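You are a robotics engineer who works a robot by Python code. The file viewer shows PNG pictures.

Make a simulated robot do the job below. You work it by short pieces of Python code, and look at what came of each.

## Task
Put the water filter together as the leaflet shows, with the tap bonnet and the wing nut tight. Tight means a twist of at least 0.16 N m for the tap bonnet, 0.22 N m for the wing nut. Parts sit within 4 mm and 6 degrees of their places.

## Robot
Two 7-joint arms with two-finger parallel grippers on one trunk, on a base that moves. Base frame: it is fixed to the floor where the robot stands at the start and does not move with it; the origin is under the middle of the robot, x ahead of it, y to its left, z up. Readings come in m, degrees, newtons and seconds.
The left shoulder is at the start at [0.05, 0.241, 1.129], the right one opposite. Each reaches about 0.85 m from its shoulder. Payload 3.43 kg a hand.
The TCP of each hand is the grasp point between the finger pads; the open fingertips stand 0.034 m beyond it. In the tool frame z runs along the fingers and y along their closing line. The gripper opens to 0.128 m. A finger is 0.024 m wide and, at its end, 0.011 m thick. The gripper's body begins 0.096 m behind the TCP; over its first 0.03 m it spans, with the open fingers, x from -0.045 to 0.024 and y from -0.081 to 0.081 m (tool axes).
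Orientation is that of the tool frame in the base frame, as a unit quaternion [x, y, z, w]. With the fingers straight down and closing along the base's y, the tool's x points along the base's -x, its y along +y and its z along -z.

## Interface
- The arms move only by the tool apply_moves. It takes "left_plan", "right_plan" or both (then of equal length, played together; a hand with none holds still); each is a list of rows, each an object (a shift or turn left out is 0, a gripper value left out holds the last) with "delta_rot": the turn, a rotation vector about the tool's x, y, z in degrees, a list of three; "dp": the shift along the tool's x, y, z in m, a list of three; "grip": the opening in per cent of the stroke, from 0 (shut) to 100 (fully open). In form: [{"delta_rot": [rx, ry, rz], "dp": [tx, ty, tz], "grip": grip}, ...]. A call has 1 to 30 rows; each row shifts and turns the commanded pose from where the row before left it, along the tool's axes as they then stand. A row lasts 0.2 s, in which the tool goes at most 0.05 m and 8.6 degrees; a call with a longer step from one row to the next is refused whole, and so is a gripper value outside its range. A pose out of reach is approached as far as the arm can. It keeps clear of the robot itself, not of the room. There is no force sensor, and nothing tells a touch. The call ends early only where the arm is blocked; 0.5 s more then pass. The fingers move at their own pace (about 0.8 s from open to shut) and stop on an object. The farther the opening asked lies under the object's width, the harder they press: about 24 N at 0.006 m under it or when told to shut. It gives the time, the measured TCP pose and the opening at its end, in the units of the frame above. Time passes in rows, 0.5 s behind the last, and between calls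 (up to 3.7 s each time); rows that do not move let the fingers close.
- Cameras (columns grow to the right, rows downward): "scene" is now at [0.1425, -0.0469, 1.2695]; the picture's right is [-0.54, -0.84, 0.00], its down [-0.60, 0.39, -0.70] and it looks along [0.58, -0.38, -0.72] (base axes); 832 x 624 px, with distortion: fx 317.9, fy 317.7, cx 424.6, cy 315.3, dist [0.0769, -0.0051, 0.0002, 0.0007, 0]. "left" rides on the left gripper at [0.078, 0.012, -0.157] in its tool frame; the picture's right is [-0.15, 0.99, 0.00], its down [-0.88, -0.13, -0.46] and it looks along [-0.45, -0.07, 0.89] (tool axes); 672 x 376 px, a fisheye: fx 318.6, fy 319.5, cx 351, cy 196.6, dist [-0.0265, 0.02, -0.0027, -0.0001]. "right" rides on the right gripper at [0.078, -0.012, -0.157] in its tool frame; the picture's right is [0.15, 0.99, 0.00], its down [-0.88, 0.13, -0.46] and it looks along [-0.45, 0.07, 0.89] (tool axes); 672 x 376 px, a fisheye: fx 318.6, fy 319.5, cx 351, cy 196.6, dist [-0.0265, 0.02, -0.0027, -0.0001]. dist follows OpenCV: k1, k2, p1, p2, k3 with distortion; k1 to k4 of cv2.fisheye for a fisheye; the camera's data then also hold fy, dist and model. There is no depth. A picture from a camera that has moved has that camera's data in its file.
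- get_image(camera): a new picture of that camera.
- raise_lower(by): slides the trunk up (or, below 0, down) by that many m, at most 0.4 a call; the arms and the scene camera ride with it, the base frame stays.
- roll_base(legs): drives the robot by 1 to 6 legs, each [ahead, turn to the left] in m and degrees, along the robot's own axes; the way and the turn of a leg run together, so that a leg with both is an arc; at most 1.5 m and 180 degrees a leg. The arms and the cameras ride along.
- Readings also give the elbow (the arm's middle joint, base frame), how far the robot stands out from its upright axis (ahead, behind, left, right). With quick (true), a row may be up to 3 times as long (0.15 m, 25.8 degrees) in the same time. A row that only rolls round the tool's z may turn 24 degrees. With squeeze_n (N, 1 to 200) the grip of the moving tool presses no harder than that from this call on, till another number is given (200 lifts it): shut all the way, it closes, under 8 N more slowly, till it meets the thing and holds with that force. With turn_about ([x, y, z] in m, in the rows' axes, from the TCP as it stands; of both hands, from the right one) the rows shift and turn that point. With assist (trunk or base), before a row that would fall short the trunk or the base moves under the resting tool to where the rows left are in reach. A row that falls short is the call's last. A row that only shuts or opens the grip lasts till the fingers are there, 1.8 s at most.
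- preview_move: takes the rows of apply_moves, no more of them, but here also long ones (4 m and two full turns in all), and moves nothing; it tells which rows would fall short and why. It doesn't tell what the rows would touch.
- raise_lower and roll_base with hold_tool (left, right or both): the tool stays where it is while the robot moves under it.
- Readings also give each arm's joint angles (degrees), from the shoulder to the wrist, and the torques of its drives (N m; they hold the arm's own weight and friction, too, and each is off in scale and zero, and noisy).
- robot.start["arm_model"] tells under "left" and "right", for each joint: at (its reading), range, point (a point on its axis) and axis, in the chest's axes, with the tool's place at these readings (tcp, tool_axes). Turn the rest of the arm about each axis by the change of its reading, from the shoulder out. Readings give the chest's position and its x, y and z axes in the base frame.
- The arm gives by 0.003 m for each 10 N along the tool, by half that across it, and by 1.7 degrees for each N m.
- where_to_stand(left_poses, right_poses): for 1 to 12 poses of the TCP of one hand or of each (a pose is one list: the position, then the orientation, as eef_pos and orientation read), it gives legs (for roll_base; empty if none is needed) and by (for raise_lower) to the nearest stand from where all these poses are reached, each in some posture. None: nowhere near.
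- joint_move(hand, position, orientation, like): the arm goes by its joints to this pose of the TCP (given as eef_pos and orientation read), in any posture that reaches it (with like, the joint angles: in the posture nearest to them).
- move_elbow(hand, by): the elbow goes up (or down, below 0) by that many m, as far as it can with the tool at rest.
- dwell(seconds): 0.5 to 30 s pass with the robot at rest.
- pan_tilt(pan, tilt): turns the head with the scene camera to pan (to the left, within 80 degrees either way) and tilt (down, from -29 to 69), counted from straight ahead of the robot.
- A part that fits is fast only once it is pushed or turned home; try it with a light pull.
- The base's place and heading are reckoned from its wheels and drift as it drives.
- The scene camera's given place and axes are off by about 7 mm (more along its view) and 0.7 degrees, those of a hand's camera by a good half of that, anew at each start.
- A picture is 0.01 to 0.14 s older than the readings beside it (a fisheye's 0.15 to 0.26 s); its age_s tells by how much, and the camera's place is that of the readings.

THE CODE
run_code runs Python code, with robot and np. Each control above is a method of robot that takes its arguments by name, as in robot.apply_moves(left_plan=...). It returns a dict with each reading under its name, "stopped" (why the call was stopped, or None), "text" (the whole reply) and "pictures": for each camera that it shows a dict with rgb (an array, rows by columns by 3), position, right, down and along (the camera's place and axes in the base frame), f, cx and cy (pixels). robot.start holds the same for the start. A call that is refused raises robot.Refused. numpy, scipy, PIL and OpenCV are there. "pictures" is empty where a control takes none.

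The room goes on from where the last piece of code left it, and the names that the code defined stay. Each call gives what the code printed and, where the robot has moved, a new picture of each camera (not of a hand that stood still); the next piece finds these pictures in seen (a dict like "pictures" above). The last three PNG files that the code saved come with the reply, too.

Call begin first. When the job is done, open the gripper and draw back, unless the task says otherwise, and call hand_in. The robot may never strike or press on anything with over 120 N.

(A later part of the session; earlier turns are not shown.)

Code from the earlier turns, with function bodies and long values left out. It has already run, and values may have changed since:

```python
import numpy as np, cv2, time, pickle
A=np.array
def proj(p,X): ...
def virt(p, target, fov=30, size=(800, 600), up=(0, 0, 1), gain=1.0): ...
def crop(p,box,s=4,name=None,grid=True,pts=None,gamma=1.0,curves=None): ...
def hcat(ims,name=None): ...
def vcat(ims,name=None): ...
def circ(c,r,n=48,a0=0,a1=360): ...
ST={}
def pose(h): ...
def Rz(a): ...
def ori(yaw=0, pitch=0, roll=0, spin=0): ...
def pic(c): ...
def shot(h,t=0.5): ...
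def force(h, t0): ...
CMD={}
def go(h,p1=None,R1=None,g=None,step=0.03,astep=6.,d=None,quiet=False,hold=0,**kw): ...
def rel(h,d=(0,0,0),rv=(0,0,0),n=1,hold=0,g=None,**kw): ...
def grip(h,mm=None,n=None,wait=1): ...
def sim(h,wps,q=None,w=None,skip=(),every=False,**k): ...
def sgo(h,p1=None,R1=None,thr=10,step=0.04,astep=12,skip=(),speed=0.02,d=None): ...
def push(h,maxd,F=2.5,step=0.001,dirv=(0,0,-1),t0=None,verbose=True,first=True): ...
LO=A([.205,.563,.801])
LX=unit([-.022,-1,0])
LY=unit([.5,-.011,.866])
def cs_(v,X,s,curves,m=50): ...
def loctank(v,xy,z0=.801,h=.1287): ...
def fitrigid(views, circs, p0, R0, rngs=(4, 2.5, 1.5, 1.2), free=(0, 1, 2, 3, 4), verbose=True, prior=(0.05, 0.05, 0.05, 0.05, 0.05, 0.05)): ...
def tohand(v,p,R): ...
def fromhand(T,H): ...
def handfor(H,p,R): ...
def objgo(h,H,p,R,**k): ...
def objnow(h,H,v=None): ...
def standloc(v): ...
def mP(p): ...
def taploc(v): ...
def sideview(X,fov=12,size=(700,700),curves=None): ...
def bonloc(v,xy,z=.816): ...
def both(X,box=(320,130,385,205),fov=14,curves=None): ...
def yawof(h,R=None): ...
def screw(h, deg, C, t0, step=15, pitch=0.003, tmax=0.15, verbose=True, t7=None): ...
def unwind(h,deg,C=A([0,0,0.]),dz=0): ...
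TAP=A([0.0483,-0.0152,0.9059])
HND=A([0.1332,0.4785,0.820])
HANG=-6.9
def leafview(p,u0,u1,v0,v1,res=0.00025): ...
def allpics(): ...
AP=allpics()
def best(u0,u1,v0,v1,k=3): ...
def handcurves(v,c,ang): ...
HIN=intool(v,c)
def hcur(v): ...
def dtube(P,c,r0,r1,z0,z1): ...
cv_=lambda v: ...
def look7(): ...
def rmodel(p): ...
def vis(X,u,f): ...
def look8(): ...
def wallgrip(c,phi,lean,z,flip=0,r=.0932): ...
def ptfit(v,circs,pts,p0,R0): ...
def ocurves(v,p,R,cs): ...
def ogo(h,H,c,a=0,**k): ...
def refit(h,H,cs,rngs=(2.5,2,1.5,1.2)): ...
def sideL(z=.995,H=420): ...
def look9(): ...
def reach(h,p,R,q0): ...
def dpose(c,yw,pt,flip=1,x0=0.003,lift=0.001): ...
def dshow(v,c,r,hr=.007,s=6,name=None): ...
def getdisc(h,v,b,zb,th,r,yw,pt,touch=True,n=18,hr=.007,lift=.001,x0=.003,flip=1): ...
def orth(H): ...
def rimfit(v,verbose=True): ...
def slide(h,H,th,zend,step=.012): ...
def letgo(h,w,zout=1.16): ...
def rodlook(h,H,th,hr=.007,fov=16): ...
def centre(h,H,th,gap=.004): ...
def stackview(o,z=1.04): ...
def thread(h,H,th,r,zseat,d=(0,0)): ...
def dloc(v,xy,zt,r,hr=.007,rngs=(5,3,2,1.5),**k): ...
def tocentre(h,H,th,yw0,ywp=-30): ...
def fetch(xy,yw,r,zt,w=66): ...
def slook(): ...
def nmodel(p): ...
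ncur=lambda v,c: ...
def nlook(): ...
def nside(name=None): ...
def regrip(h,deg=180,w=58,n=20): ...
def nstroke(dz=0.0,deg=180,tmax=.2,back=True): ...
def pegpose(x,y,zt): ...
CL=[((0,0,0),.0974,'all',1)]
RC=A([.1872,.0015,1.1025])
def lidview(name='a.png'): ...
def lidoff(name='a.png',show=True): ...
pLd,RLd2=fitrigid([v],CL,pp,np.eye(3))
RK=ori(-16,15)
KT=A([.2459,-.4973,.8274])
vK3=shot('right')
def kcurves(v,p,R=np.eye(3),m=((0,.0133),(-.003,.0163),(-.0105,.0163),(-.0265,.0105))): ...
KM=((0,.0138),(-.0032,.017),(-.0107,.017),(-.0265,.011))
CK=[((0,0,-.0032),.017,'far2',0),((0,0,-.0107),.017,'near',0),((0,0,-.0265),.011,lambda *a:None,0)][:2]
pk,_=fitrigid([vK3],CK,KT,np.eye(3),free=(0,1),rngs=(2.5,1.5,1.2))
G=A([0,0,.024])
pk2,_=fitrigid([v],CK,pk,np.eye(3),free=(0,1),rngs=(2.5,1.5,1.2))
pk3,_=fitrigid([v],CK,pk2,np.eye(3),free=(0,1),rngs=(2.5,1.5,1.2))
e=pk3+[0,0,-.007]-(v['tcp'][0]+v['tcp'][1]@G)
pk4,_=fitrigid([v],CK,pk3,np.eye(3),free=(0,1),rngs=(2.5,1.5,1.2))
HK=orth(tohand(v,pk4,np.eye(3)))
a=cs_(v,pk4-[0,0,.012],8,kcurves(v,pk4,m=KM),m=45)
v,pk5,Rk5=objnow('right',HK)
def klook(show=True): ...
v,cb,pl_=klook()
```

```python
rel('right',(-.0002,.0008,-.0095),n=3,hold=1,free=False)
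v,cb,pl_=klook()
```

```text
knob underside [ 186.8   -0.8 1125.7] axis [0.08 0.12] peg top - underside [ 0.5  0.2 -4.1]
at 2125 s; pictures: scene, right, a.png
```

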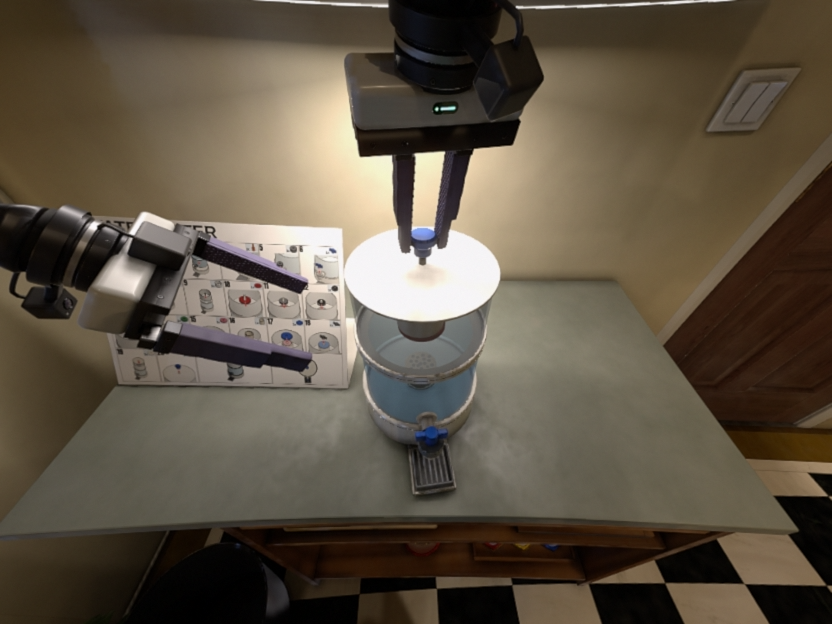

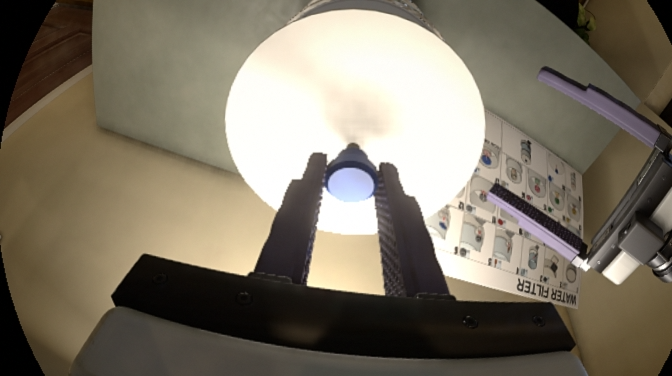

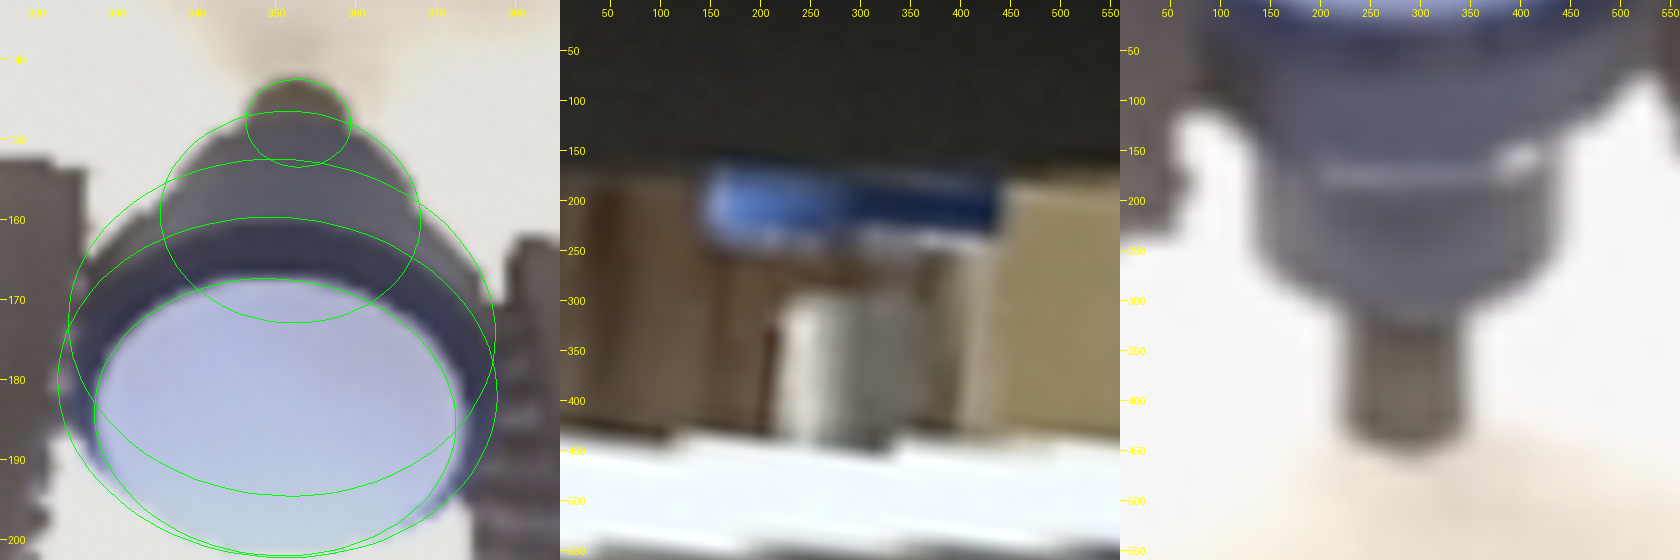

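```python
rel('right',(.0004,0,-.001),free=False)
r=push('right',.018,F=3,step=.001); print(r)
v,cb,pl_=klook()
```

```text
push True 1158.8:1158.7/[ 0.2  0.4 -0.3] 1157.8:1156.8/[ 0.  -0.2 -0.1] 1156.8:1157.5/[ 0.  -0.1 -0.4] 1155.8:1154.7/[-0.1  0.   0. ] 1154.8:1154.6/[ 0.2  0.1 -0.3] 1153.8:1152.9/[-0.9 -0.6 -0.6] 1152.8:1152.9/[-0.1  0.4 -3.9]
True
knob underside [ 188.4   -0.6 1110.2] axis [-0.13  0.02] peg top - underside [-0.1  0.3 11.7]
at 2135 s; pictures: scene, right, a.png
```

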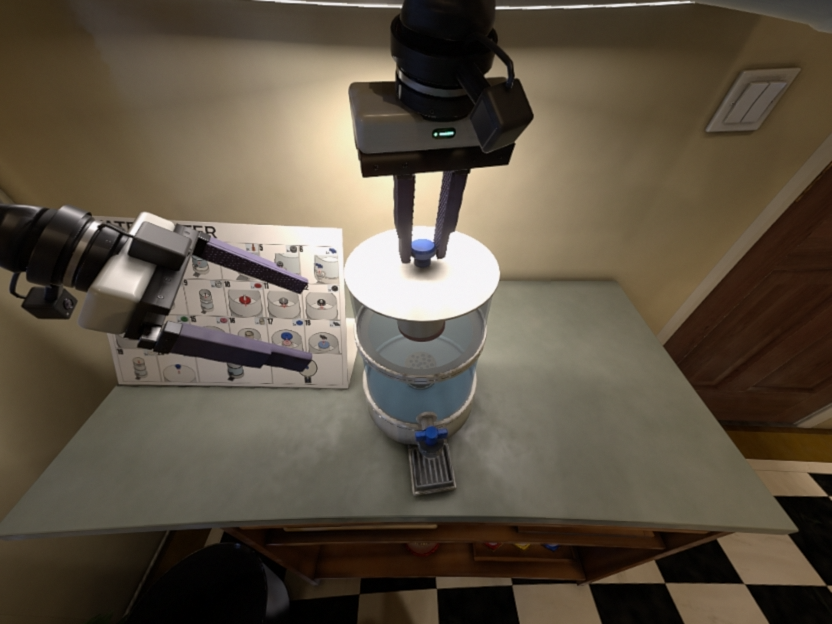

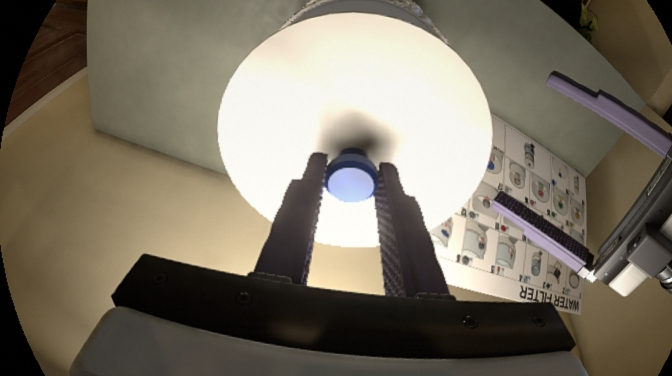

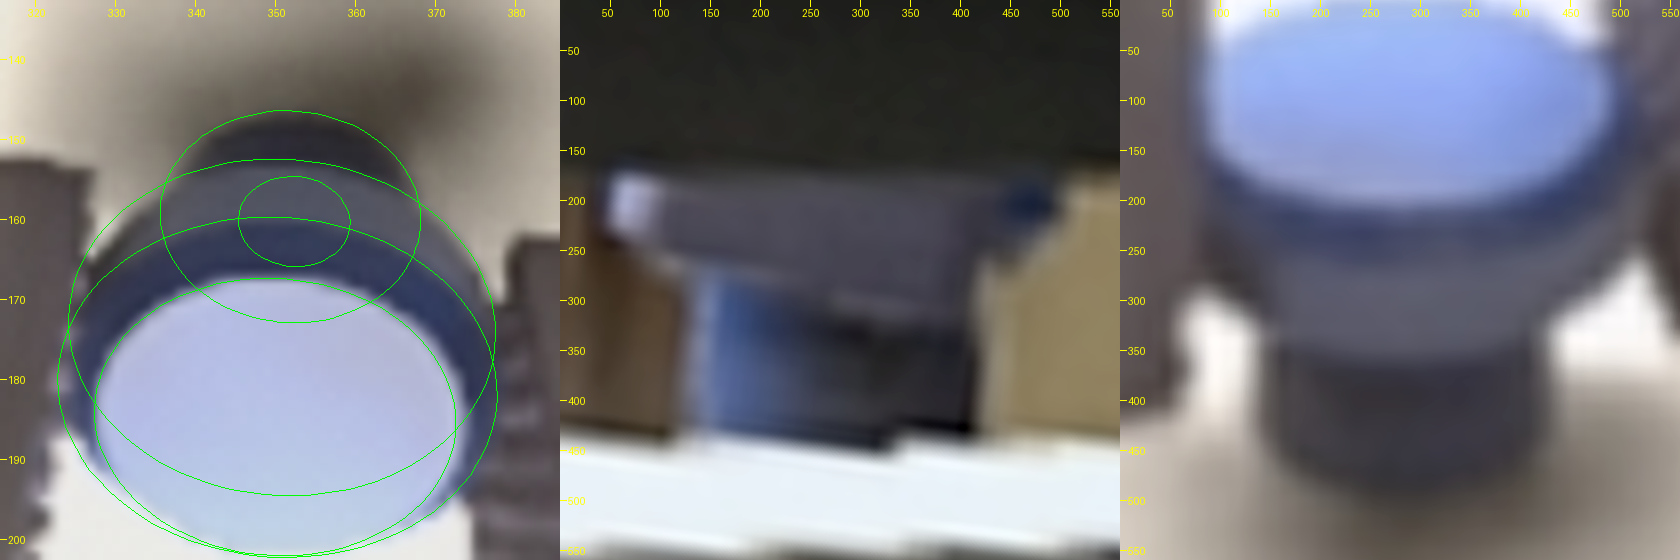

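```python
t0=ST['t0']
r=push('right',.005,F=12,step=.001,t0=t0,first=False); print(r)
v,cb,pl_=klook(False)
zc=CMD['right'][0][2]
for k in range(7):
    rel('right',(0,0,.001),free=False); print(k,force('right',t0).round(1),pose('right')[0][2])
v,cb,pl_=klook()
print(pl_)
```

```text
push False 1151.8:1152.9/[-0.5  0.  -3.2] 1150.8:1152.9/[-0.7  0.1 -4.7] 1149.8:1152.9/[ 0.7  1.  -7.5] 1148.8:1152.8/[-0.3  0.9 -8.8] 1147.8:1152.8/[ -0.4   1.1 -10.2]
False
knob underside [ 187.3   -0.1 1110.2] axis [-0.38 -0.06] peg top - underside [-0.2  0.4 11.7]
0 [-2.4 -0.1 -6.2] 1.1528
1 [-2.5 -0.4 -4.9] 1.1528
2 [-2.4 -0.6 -4. ] 1.1528
3 [-0.8 -0.2 -2.5] 1.1528
4 [-0.8  0.2 -2. ] 1.1529
5 [-0.7  0.1 -2. ] 1.1529
6 [-0.5 -0.1  1.6] 1.1534
knob underside [ 188.3   -0.6 1110.8] axis [0.18 0.11] peg top - underside [-0.1  0.4 11.5]
[ 0.1881 -0.0003  1.1068]
at 2142 s; pictures: scene, a.png
```

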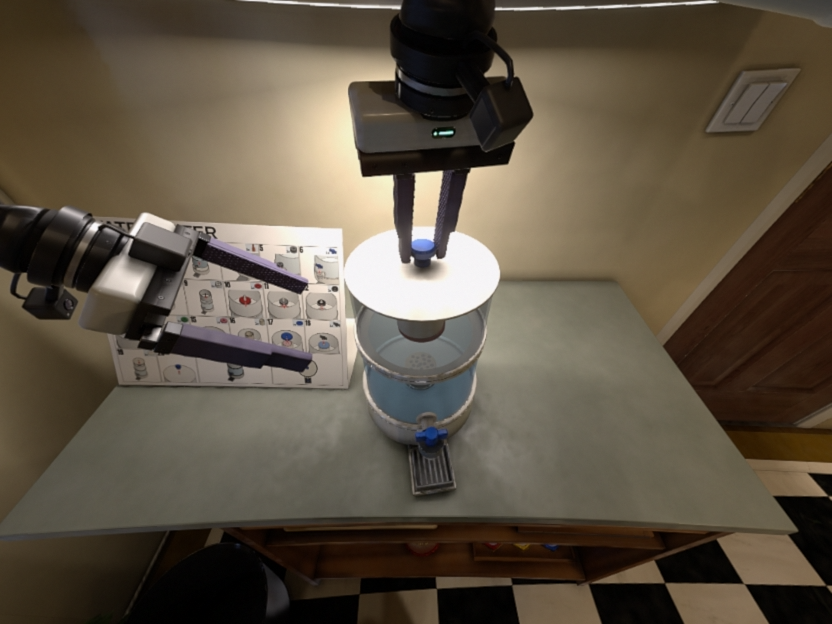

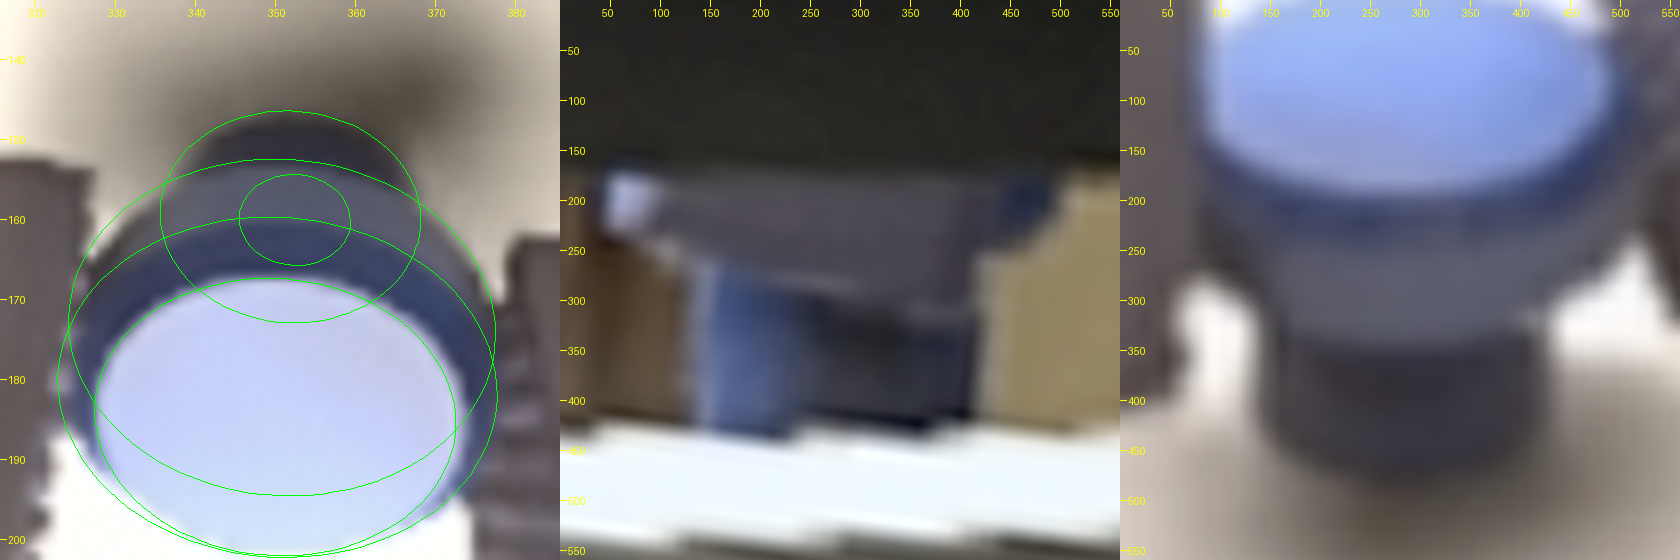

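```python
rel('right',(0,0,.0017),hold=1,free=False); print(force('right',t0).round(1),pose('right')[0][2])
v,cb,pl_=klook(False); print(pl_)
vl=pic('left'); q=virt(vl,A([RC[0],RC[1],1.108]),36,(1600,300)); a=crop(q,(0,0,1600,300),1,gamma=.7)
r=push('right',.007,F=4,step=.001,t0=t0,first=False); print(r)
v,cb,pl_=klook(False); print(pl_)
vl=pic('left'); q=virt(vl,A([RC[0],RC[1],1.108]),36,(1600,300)); b=crop(q,(0,0,1600,300),1,gamma=.7)
vcat([a,b],'a.png')
```

```text
[-0.3 -0.3  1.5] 1.1558
knob underside [ 187.6    0.5 1113.6] axis [0.03 0.14] peg top - underside [-0.1  0.3 11.7]
[0.1875 0.0008 1.1097]
push True 1155.5:1155.1/[0.3 0.3 1. ] 1154.5:1154.1/[ 0.5 -0.5  1.1] 1153.5:1153.3/[ 0.4 -1.3  1.2] 1152.5:1153.1/[-0.5 -3.   0. ] 1151.5:1153.0/[-0.8 -3.4 -2.3] 1150.5:1153.0/[-0.8 -3.3 -4. ] 1149.5:1153.0/[-0.7 -3.1 -5.2]
True
knob underside [ 188.5    0.8 1110.8] axis [-0.27 -0.18] peg top - underside [-0.1  0.4 11.8]
[0.1883 0.0012 1.1071]
at 2147 s; pictures: scene, a.png
```

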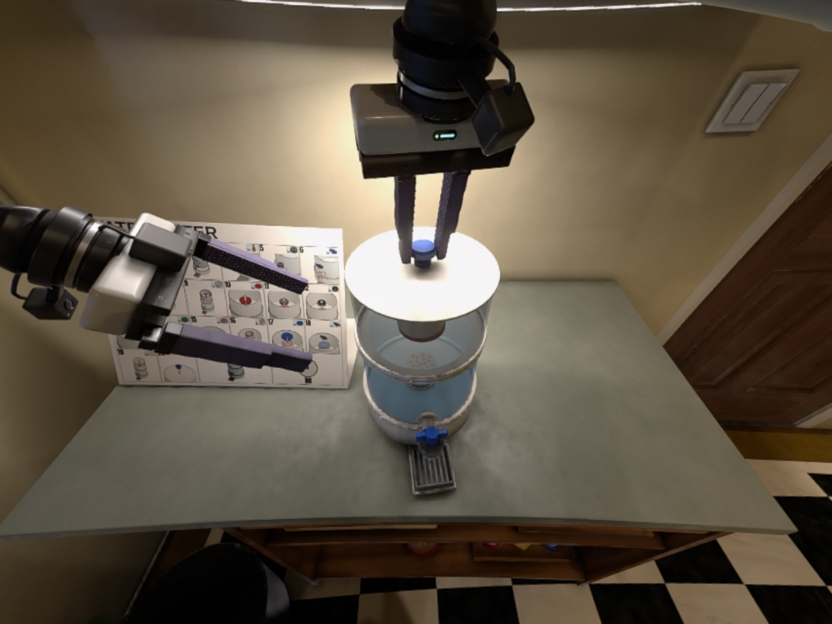

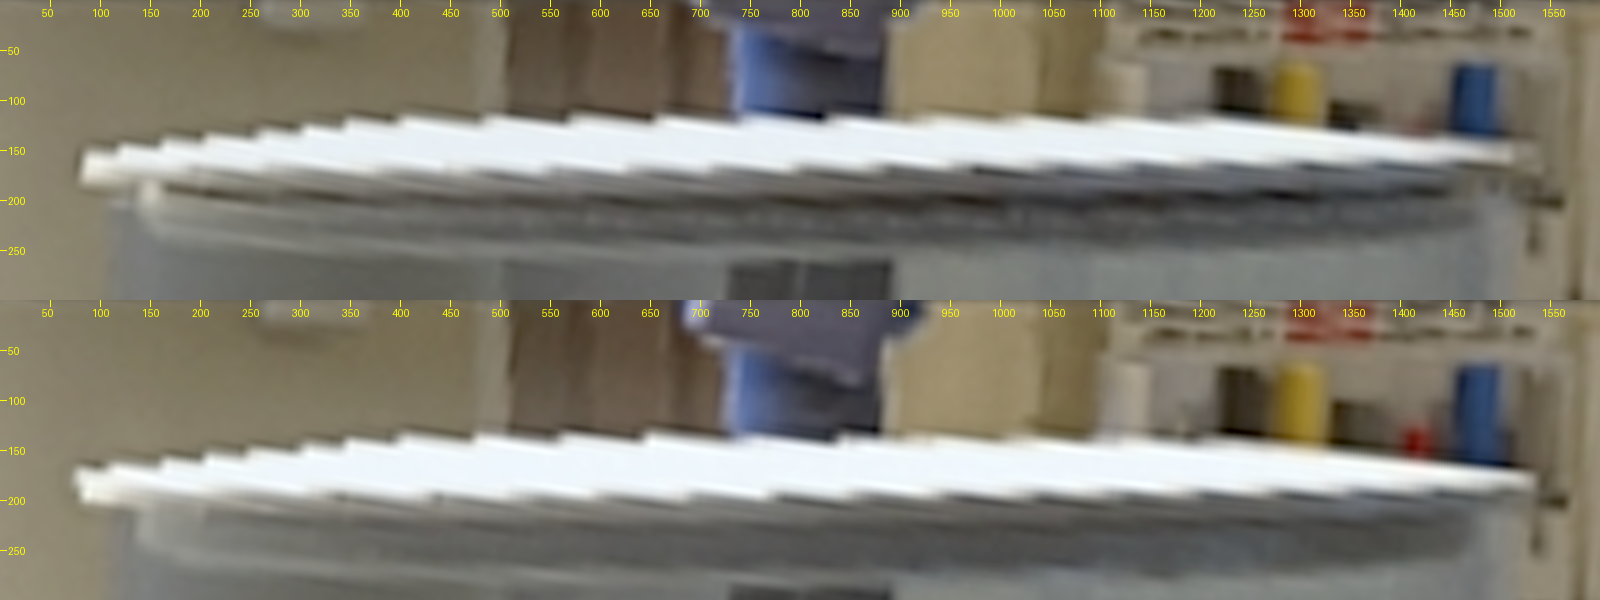

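```python
rel('right',(0,0,.003),free=False); print(force('right',t0).round(1))
grip('right',58)
go('right',d=(0,0,.03),step=.008)
v=shot('right'); pl2,Rl2=fitrigid([v],CL,pl_,np.eye(3))
vl=pic('left'); q=virt(vl,A([RC[0],RC[1],1.108]),36,(1600,300)); b=crop(q,(0,0,1600,300),1,gamma=.7)
kt=pl2+[0,0,.004+.0265]
vcat([b,cs_(v,kt-[0,0,.012],8,kcurves(v,kt,m=KM),m=35)],'a.png')
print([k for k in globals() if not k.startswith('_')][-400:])
```

```text
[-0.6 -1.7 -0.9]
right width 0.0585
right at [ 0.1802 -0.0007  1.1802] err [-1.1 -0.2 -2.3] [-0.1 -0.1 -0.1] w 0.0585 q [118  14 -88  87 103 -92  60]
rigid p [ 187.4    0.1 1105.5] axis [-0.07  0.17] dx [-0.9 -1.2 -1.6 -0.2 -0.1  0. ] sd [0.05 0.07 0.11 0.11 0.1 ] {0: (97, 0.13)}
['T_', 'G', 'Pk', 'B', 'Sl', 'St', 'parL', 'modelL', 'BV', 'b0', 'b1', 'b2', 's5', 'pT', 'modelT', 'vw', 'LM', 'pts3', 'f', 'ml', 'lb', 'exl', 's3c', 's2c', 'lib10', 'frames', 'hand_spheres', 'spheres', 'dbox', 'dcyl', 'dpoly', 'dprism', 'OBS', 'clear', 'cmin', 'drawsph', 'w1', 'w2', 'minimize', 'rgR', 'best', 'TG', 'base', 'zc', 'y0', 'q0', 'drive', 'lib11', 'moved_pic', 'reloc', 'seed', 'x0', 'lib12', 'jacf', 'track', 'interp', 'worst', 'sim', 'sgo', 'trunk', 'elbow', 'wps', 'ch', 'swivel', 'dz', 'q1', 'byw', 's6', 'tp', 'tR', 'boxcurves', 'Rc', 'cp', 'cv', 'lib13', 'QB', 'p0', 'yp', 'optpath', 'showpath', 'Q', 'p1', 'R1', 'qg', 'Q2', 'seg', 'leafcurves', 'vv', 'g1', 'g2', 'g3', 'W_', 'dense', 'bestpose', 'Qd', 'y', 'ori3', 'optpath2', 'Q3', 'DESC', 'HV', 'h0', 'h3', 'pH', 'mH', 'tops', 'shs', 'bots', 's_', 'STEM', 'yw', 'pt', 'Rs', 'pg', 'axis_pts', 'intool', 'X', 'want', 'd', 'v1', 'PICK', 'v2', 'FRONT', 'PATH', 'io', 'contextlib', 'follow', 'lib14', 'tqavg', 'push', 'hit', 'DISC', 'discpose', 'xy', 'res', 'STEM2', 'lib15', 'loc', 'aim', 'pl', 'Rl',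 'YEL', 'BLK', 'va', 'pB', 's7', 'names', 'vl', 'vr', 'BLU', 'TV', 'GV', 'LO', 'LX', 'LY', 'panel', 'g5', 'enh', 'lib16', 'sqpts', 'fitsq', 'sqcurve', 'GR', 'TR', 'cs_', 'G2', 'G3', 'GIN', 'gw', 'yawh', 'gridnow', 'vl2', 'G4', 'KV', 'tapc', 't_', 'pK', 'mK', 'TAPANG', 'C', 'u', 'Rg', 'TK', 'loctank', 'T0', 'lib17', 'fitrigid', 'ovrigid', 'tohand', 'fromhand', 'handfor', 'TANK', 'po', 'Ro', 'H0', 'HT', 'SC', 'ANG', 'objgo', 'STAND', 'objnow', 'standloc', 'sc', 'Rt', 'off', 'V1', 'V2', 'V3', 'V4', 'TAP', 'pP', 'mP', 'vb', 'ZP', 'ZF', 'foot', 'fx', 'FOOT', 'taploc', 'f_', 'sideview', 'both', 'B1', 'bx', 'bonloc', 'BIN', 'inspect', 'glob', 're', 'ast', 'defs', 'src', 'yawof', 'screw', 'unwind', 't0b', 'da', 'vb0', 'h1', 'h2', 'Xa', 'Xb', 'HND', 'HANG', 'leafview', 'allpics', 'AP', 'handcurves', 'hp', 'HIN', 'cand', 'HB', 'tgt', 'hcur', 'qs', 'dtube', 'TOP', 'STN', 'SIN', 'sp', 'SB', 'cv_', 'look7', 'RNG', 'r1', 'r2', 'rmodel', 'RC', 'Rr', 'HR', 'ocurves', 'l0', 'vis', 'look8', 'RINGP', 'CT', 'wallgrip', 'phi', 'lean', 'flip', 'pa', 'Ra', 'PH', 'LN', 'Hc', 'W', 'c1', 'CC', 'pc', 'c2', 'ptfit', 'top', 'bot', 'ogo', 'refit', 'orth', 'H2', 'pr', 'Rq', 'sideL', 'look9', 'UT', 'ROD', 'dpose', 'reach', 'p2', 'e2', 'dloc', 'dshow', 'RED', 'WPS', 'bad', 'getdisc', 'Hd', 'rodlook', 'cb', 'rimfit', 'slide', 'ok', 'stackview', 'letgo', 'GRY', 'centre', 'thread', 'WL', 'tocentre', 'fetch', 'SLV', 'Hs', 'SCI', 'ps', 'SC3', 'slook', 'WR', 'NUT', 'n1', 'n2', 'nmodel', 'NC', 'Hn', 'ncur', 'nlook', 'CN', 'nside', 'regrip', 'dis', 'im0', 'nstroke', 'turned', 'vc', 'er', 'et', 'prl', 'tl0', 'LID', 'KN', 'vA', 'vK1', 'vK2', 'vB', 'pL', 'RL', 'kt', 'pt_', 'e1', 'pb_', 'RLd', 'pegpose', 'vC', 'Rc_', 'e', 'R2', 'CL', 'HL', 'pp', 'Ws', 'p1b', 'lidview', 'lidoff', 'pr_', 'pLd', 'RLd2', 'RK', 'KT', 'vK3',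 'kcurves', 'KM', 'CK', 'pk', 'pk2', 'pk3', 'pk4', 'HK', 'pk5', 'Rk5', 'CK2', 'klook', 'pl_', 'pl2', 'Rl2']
at 2150 s; pictures: scene, right, a.png
```

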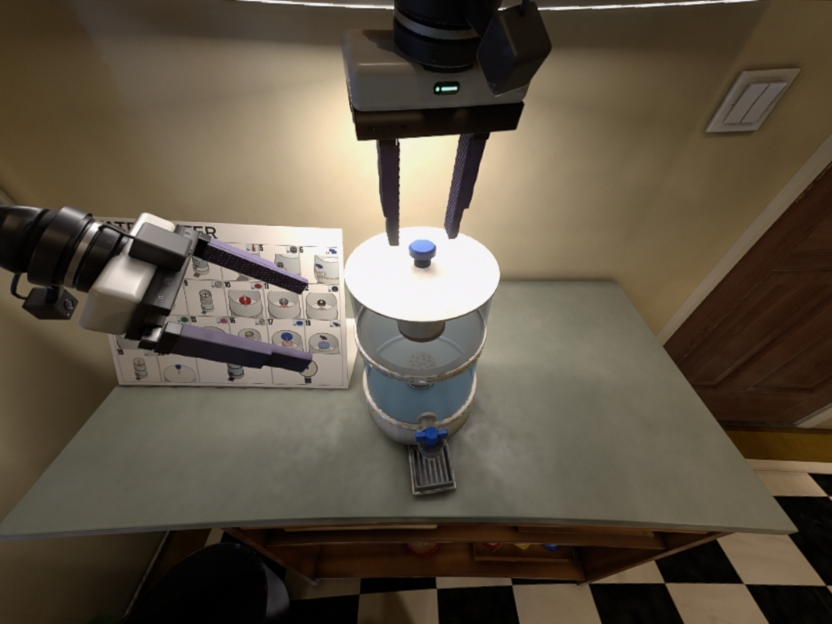

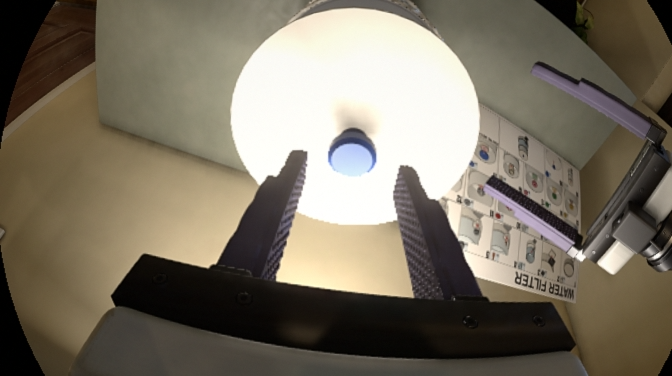

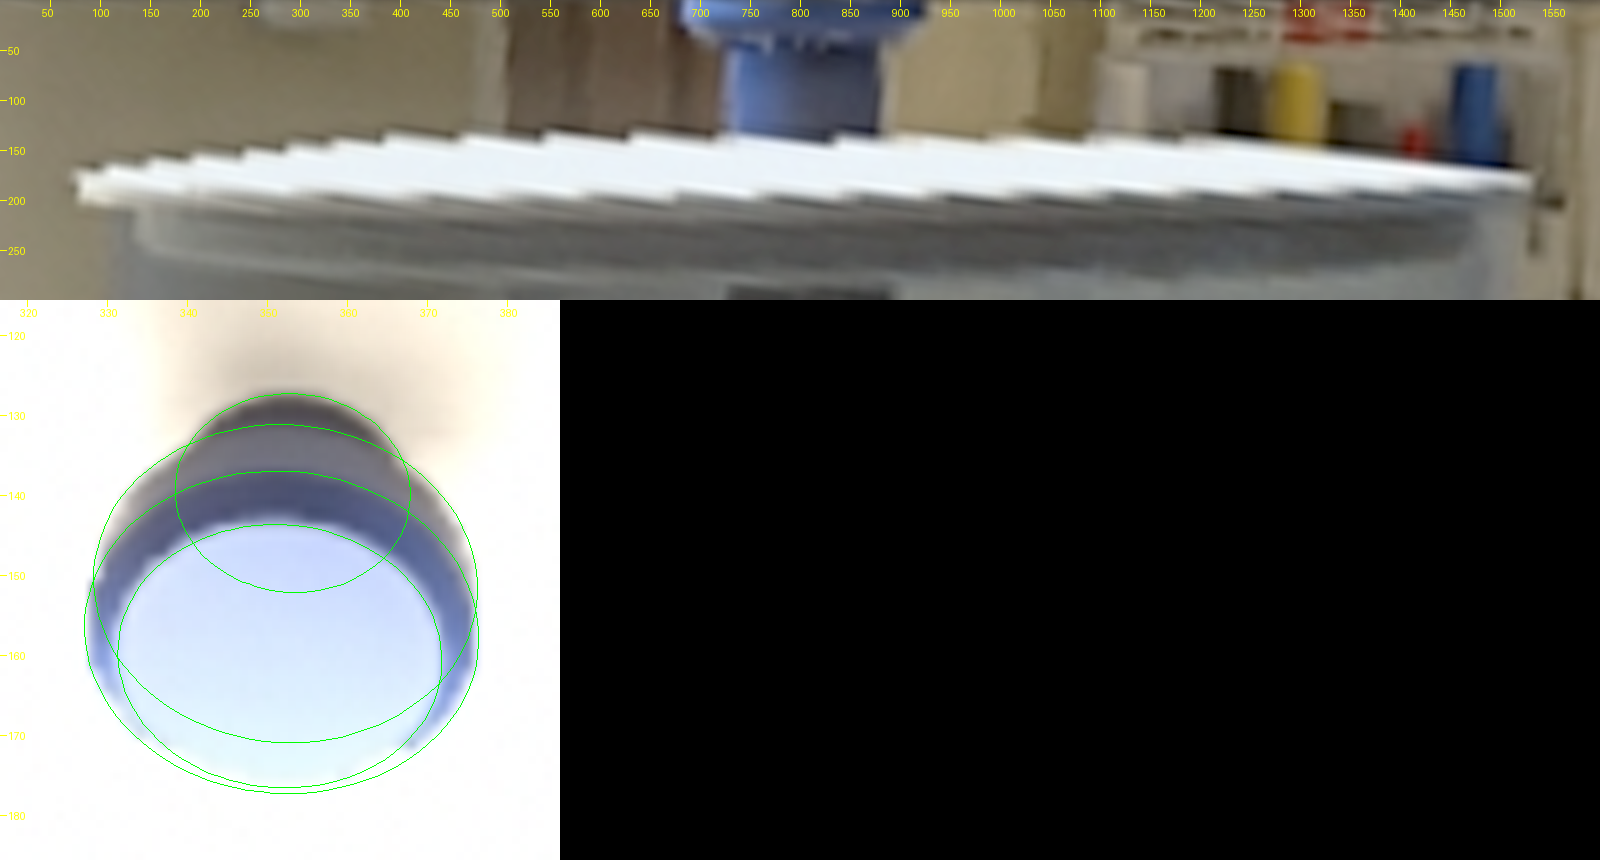

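```python
go('right',d=(0,0,.012),step=.008)
sgo('right',A([.12,-.2,1.19]),ori(10,15))
grip('left',20)
Wl=[(A([.06,.17,1.03]),ori(-80,52)),(A([.025,.075,.905]),ori(-85,55))]
sim('left',Wl,w=.02)
print(TAP,HND,HANG,HIN)
```

```text
right at [ 0.1821 -0.0015  1.1929] err [ 1.1 -1.  -0.9] [ 0.1 -0.  -0.1] w 0.0585 q [118  14 -87  85 104 -94  59]
right at [ 0.1209 -0.2002  1.1909] min (57, 'tank', 53) end (95, 'tank', 58) q [ 121   51  -85  113  108 -100   55] el [-0.06 -0.47  1.31]
left width 0.0193
sim [0.06 0.17 1.03] min (58, 'tank', 58) end (78, 'ring', 58) err 0 [ 73.  86. -79. 130. 124. -47. -52.] el [-0.2   0.55  1.2 ]
sim [0.025 0.075 0.905] min (38, 'tap', 58) end (38, 'tap', 58) err 0 [ 60.  67. -94. 129.  99. -25. -48.] el [-0.12  0.52  1.14]
[ 0.0483 -0.0152  0.9059] [0.1332 0.4785 0.82  ] -6.9 [-0.0018 -0.0002  0.0195]
at 2160 s; pictures: scene, right, left
```

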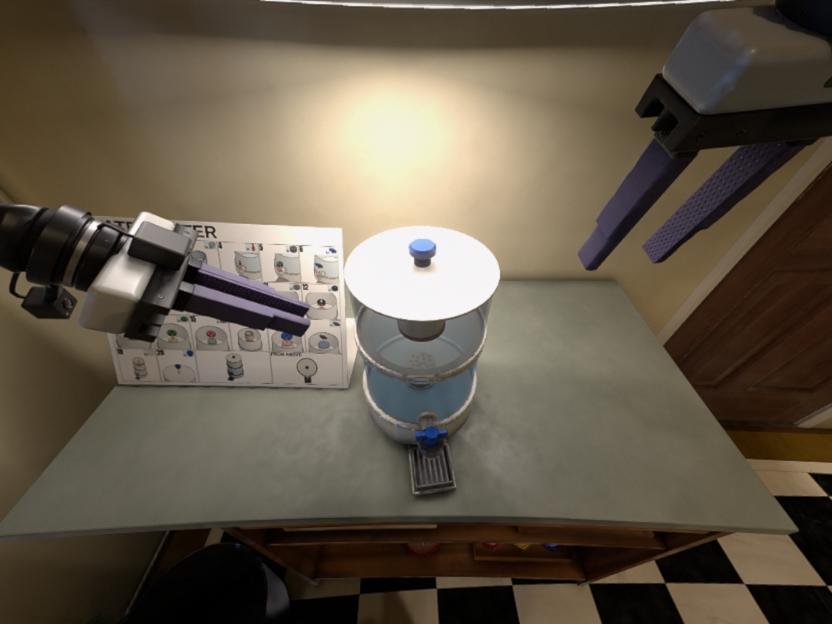

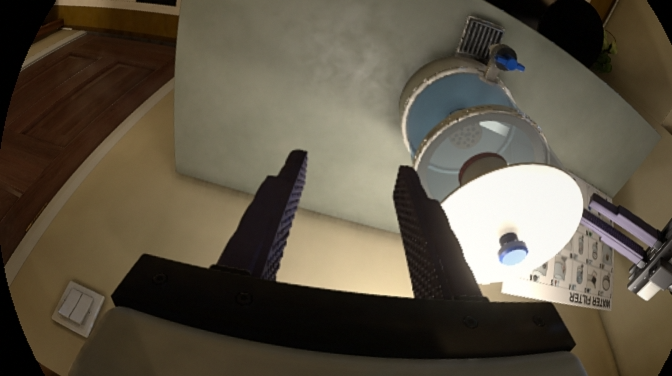

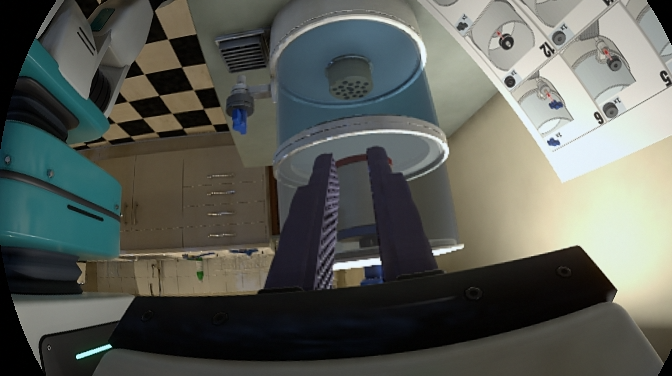

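```python
vleaf=pic('left')
sgo('left',*Wl[0]); grip('left',52)
sgo('left',A([.028,.085,.905]),ori(-82,55))
vl=shot('left')
q=virt(vl,TAP+[0,0,-.003],11,(900,1000)); a=crop(q,(0,0,900,1000),1,gamma=.7)
a.save('a.png')
print(LO,LX,LY,type(AP),len(AP) if hasattr(AP,'__len__') else None)
leafview(vleaf,0.0,0.45,0.0,0.32,.0003).save('b.png')
```

```text
left at [0.0605 0.1701 1.0298] min (61, 'tank', 58) end (78, 'ring', 58) q [ 72  85 -78 130 123 -47 -52] el [-0.2   0.55  1.19]
left width 0.0516
left at [0.0283 0.0847 0.9055] min (36, 'tank', 58) end (36, 'tank', 58) q [ 57  69 -92 130  95 -23 -44] el [-0.13  0.52  1.14]
[0.205 0.563 0.801] [-0.022  -0.9998  0.    ] [ 0.5   -0.011  0.866] <class 'list'> 65
at 2168 s; pictures: scene, left, a.png, b.png
```

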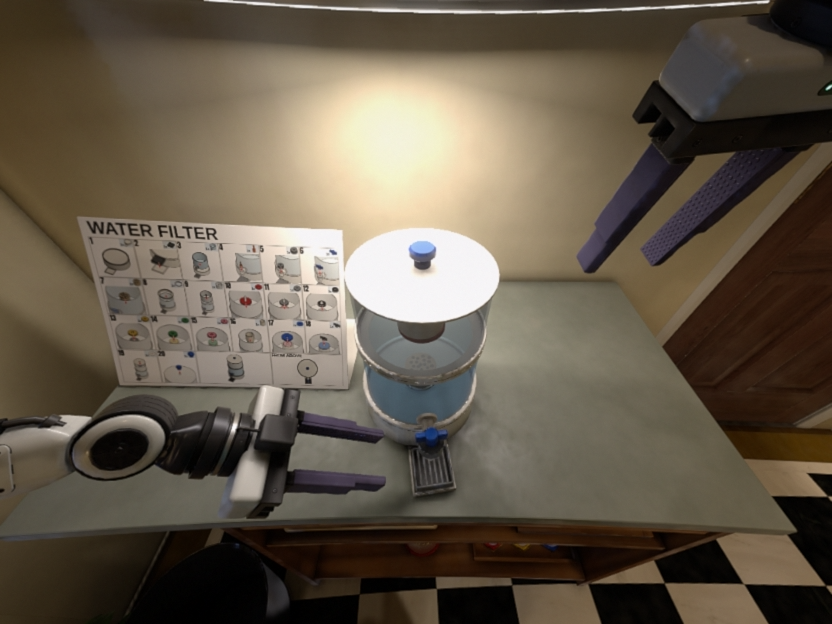

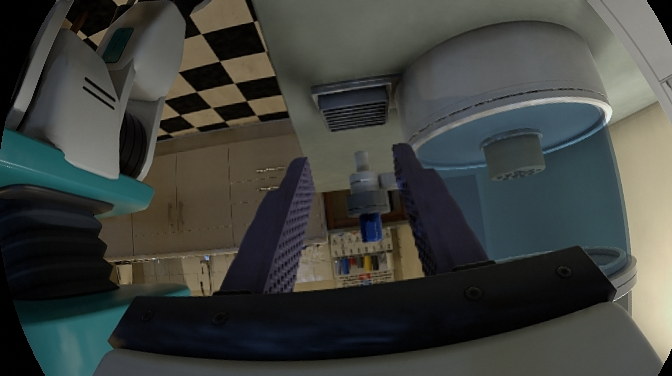

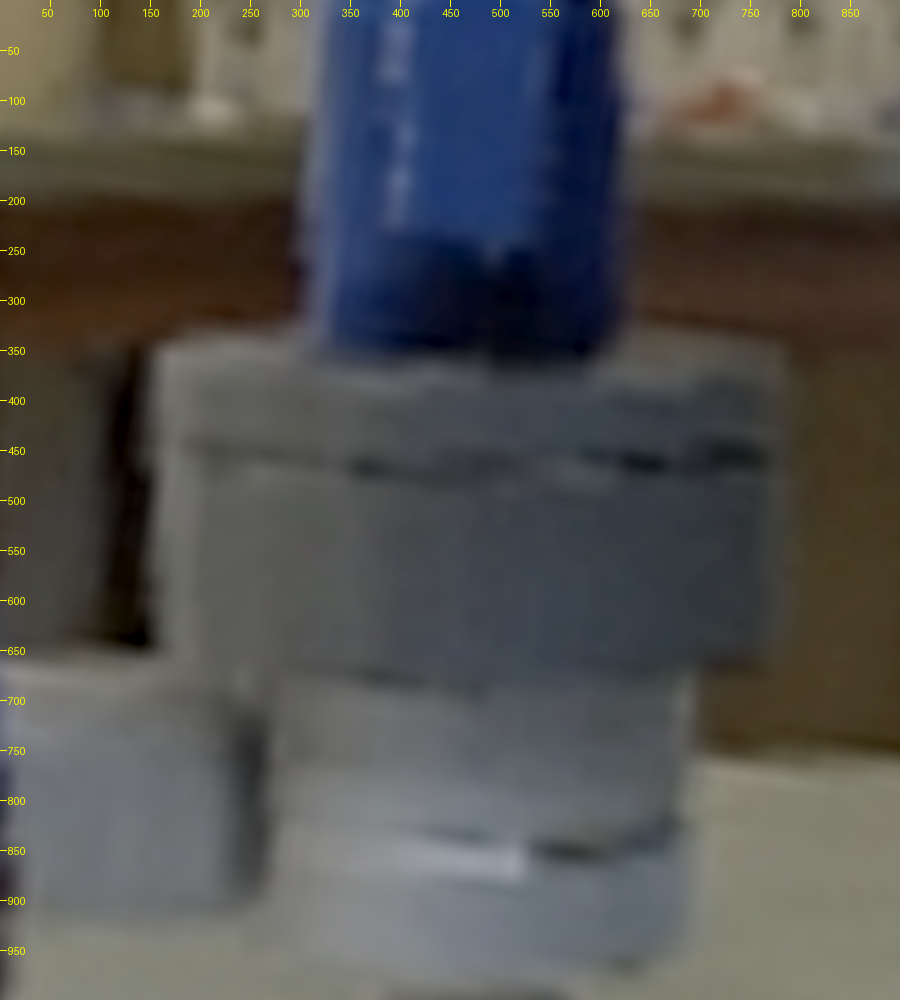

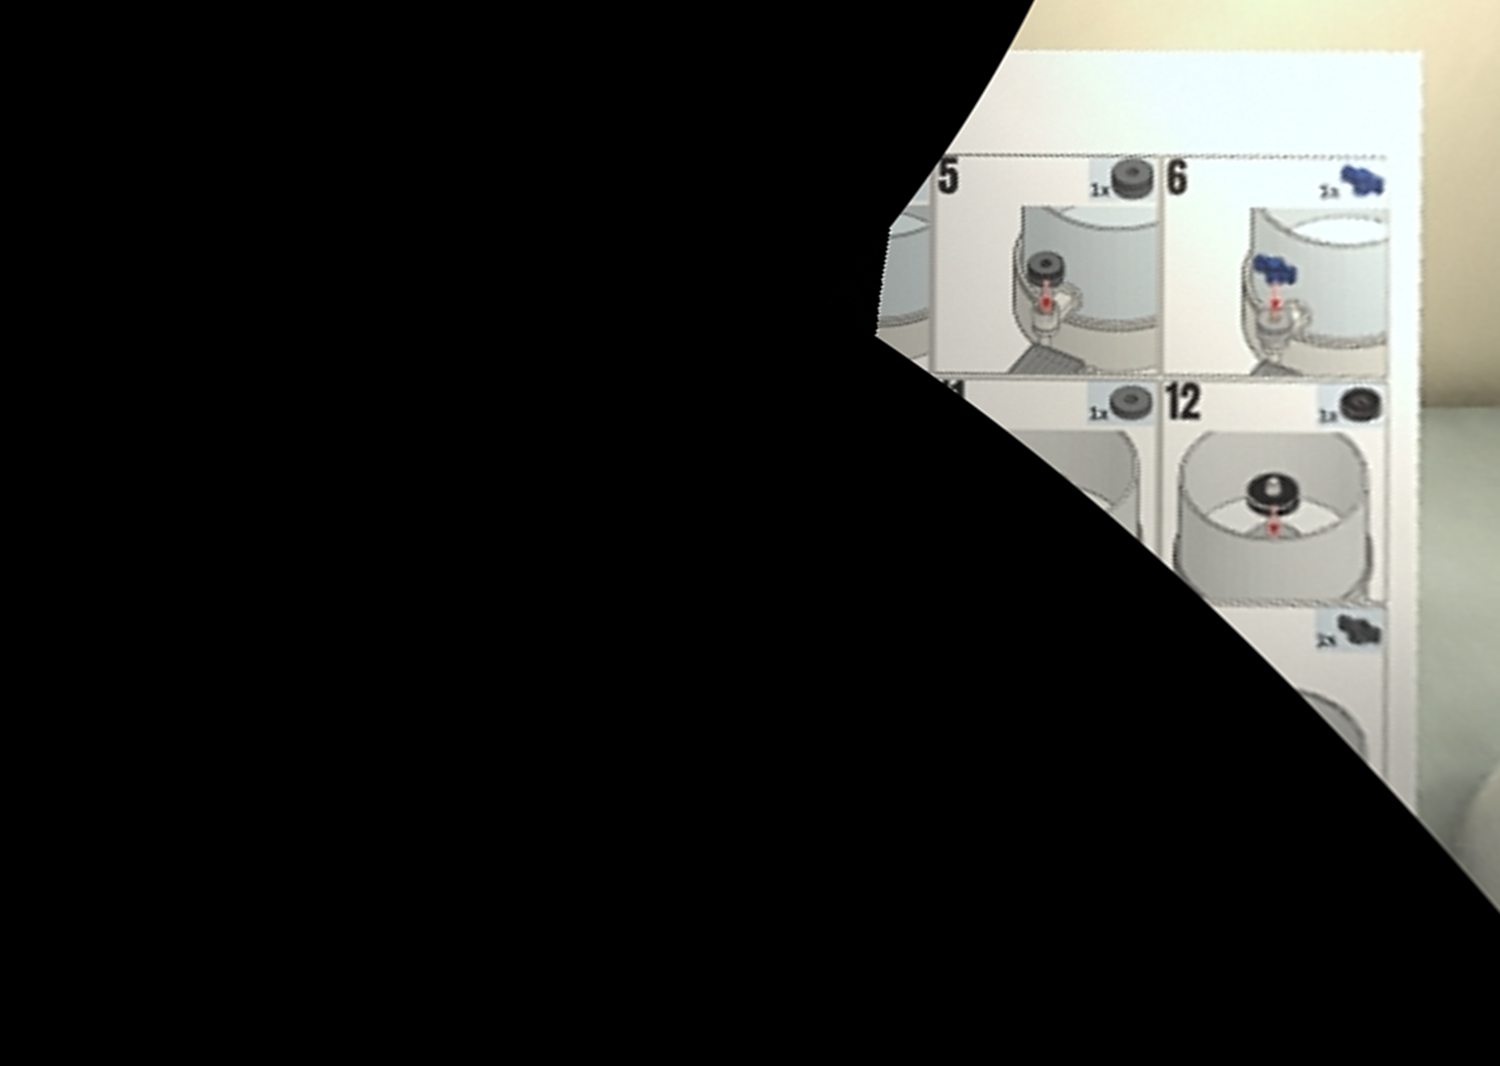

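```python
q=virt(vl,TAP+[0,0,-.03],16,(900,1000))
cur=[proj(q,circ([TAP[0],TAP[1],z],r)) for z,r in((.9315,.009),(.9095,.018),(.856,.005),(.815,.03))]
crop(q,(0,0,900,1000),1,gamma=.7,curves=cur).save('a.png')
zt=Rz(-82.3)@A([1.,0,0]); xt=Rz(-82.3)@A([0,-1.,0]); RCl=np.c_[xt,np.cross(zt,xt),zt]; print(RCl.round(3))
PCl=A([TAP[0],TAP[1],.894])-zt*.014
from scipy.spatial.transform import Rotation as Rot_
Wc=[(A([.02,.11,.95]),ori(-82.3,70)),(PCl-zt*.10+[0,0,.04],RCl),(PCl-zt*.07,RCl),(PCl,RCl)]
sim('left',Wc,w=.09)
print(ST['chest position'],ST['trunk travel left (down, up)'])
```

```text
[[-0.991  0.     0.134]
 [-0.134 -0.    -0.991]
 [ 0.    -1.     0.   ]]
sim [0.02 0.11 0.95] min (27, 'tank', 58) end (41, 'tank', 58) err 0 [ 39.  79. -76. 128. 147. -26. -98.] el [-0.19  0.54  1.15]
sim [0.033 0.098 0.934] min (41, 'tank', 58) end (56, 'tap', 58) err 0 [ 10.  63. -51. 111. 164. -43. -34.] el [-0.2   0.51  1.06]
sim [0.037 0.068 0.894] min (28, 'tap', 53) end (28, 'tap', 53) err 0 [ 14.  56. -59. 105. 164. -41. -38.] el [-0.18  0.49  1.03]
sim [ 0.046 -0.001  0.894] min (-2, 'tap', 53) end (-2, 'tap', 53) err 0 [ 22.  47. -68. 104. 163. -31. -38.] el [-0.15  0.46  1.01]
[-0.2904  0.0015  1.2097] [-0.377, 0.024]
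at 2168 s; pictures: a.png
```

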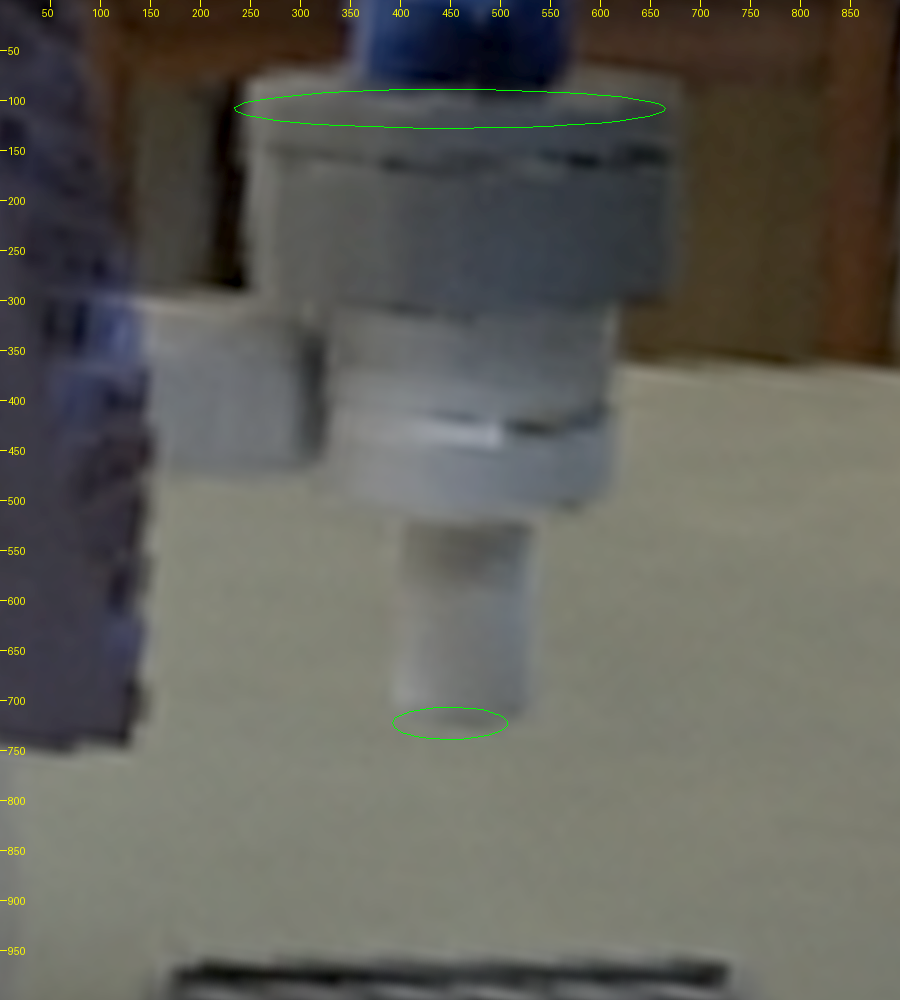

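```python
def clampR(yaw,flip=False):
    zt=Rz(yaw)@A([1.,0,0]); xt=Rz(yaw)@A([0,-1.,0])*(-1 if flip else 1); return np.c_[xt,np.cross(zt,xt),zt]
for yaw in (-75,-65,-55):
    R=clampR(yaw); zt=R[:,2]; P=A([TAP[0],TAP[1],.895])-zt*.016
    print('yaw',yaw); sim('left',[(A([.0,.10,.94]),ori(yaw,70)),(P-zt*.09+[0,0,.03],R),(P-zt*.07,R),(P,R)],w=.09)
print([ (j['range']) for j in robot.start['arm_model']['left']['joints']] if 'joints' in robot.start['arm_model']['left'] else robot.start['arm_model']['left'])
```

```text
yaw -75
sim [0.   0.1  0.94] min (32, 'tank', 58) end (55, 'tank', 58) err 0 [  26.   80.  -71.  135.  149.  -13. -104.] el [-0.2   0.54  1.15]
sim [0.021 0.087 0.925] min (48, 'tap', 58) end (48, 'tap', 58) err 0 [ -4.  61. -43. 116. 164. -34. -40.] el [-0.24  0.51  1.05]
sim [0.026 0.068 0.895] min (30, 'tap', 53) end (30, 'tap', 53) err 0 [  1.  56. -49. 111. 164. -34. -43.] el [-0.22  0.49  1.02]
sim [0.044 0.    0.895] min (-1, 'tap', 53) end (-1, 'tap', 53) err 0 [ 12.  47. -61. 109. 163. -24. -42.] el [-0.18  0.46  0.99]
yaw -65
sim [0.   0.1  0.94] min (30, 'tank', 58) end (60, 'tank', 58) err 0 [ 42.  82. -94. 140.  87.   7. -43.] el [-0.2   0.55  1.16]
sim [0.004 0.081 0.925] min (48, 'tap', 58) end (48, 'tap', 58) err 0 [  55.   67. -122.  124.   60.   41.   67.] el [-0.13  0.52  1.12]
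sim [0.012 0.063 0.895] min (30, 'tap', 53) end (30, 'tap', 53) err 0 [  51.   59. -121.  117.   63.   43.   65.] el [-0.11  0.5   1.09]
sim [ 0.042 -0.001  0.895] min (-1, 'tap', 53) end (-1, 'tap', 53) err 0 [  49.   49. -113.  114.   75.   37.   57.] el [-0.08  0.46  1.06]
yaw -55
sim [0.   0.1  0.94] min (28, 'tank', 58) end (67, 'tank', 58) err 8 [-27.  70. -27. 144.  -1. -10.  36.] el [-0.28  0.53  1.1 ]
sim [-0.012  0.072  0.925] min (48, 'tap', 58) end (48, 'tap', 58) err 0 [-22.  59. -44. 129.  34.  20.  76.] el [-0.29  0.5   1.04]
sim [-0.001  0.055  0.895] min (30, 'tap', 53) end (30, 'tap', 53) err 0 [-16.  53. -49. 122.  31.  21.  78.] el [-0.28  0.48  1.02]
sim [ 0.039 -0.002  0.895] min (-1, 'tap', 53) end (-1, 'tap', 53) err 0 [ -8.  41. -51. 118.  30.  10.  78.] el [-0.26  0.43  0.97]
{'at': [111.58, 11.32, -79.23, 78.35, -71.34, 108.21, -107.93], 'range': [[-66.0, 170.0], [-23.0, 147.0], [-147.0, 147.0], [2.0, 144.0], [-164.0, 164.0], [-115.0, 115.0], [-172.0, 172.0]], 'point': [[0.05, 0.1768, 0.0], [0.05, 0.2412, 0.0], [0.1348, 0.2594, 0.0335], [0.3349, 0.2827, 0.1167], [0.3804, 0.2037, 0.1528], [0.44, 0.0193, 0.2165], [0.44, 0.0193, 0.1615]], 'axis': [[0.0, -1.0, 0.0], [-0.3678, 0.0, 0.9299], [-0.9118, -0.1963, -0.3606], [0.3954, -0.1832, -0.9], [-0.2925, 0.9038, -0.3125], [0.9514, 0.3078, -0.0001], [0.0001, 0.0001, 1.0]], 'slides': [False, False, False, False, False, False, False], 'tcp': [0.44, 0.0193, -0.0195], 'tool_axes': [[-1.0, -0.0001, 0.0001], [-0.0001, 1.0, -0.0001], [-0.0001, -0.0001, -1.0]], '_a': [array([ 0., -1.,  0.]), array([-0.3678,  0.    ,  0.9299]), array([-0.9118, -0.1963, -0.3606]), array([ 0.3954, -0.1832, -0.9   ]), array([-0.2925,  0.9038, -0.3125]), array([ 0.9514,  0.3078, -0.0001]), array([0.0001, 0.0001, 1.    ])]}
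at 2168 s; pictures: none, as the robot has not moved
```

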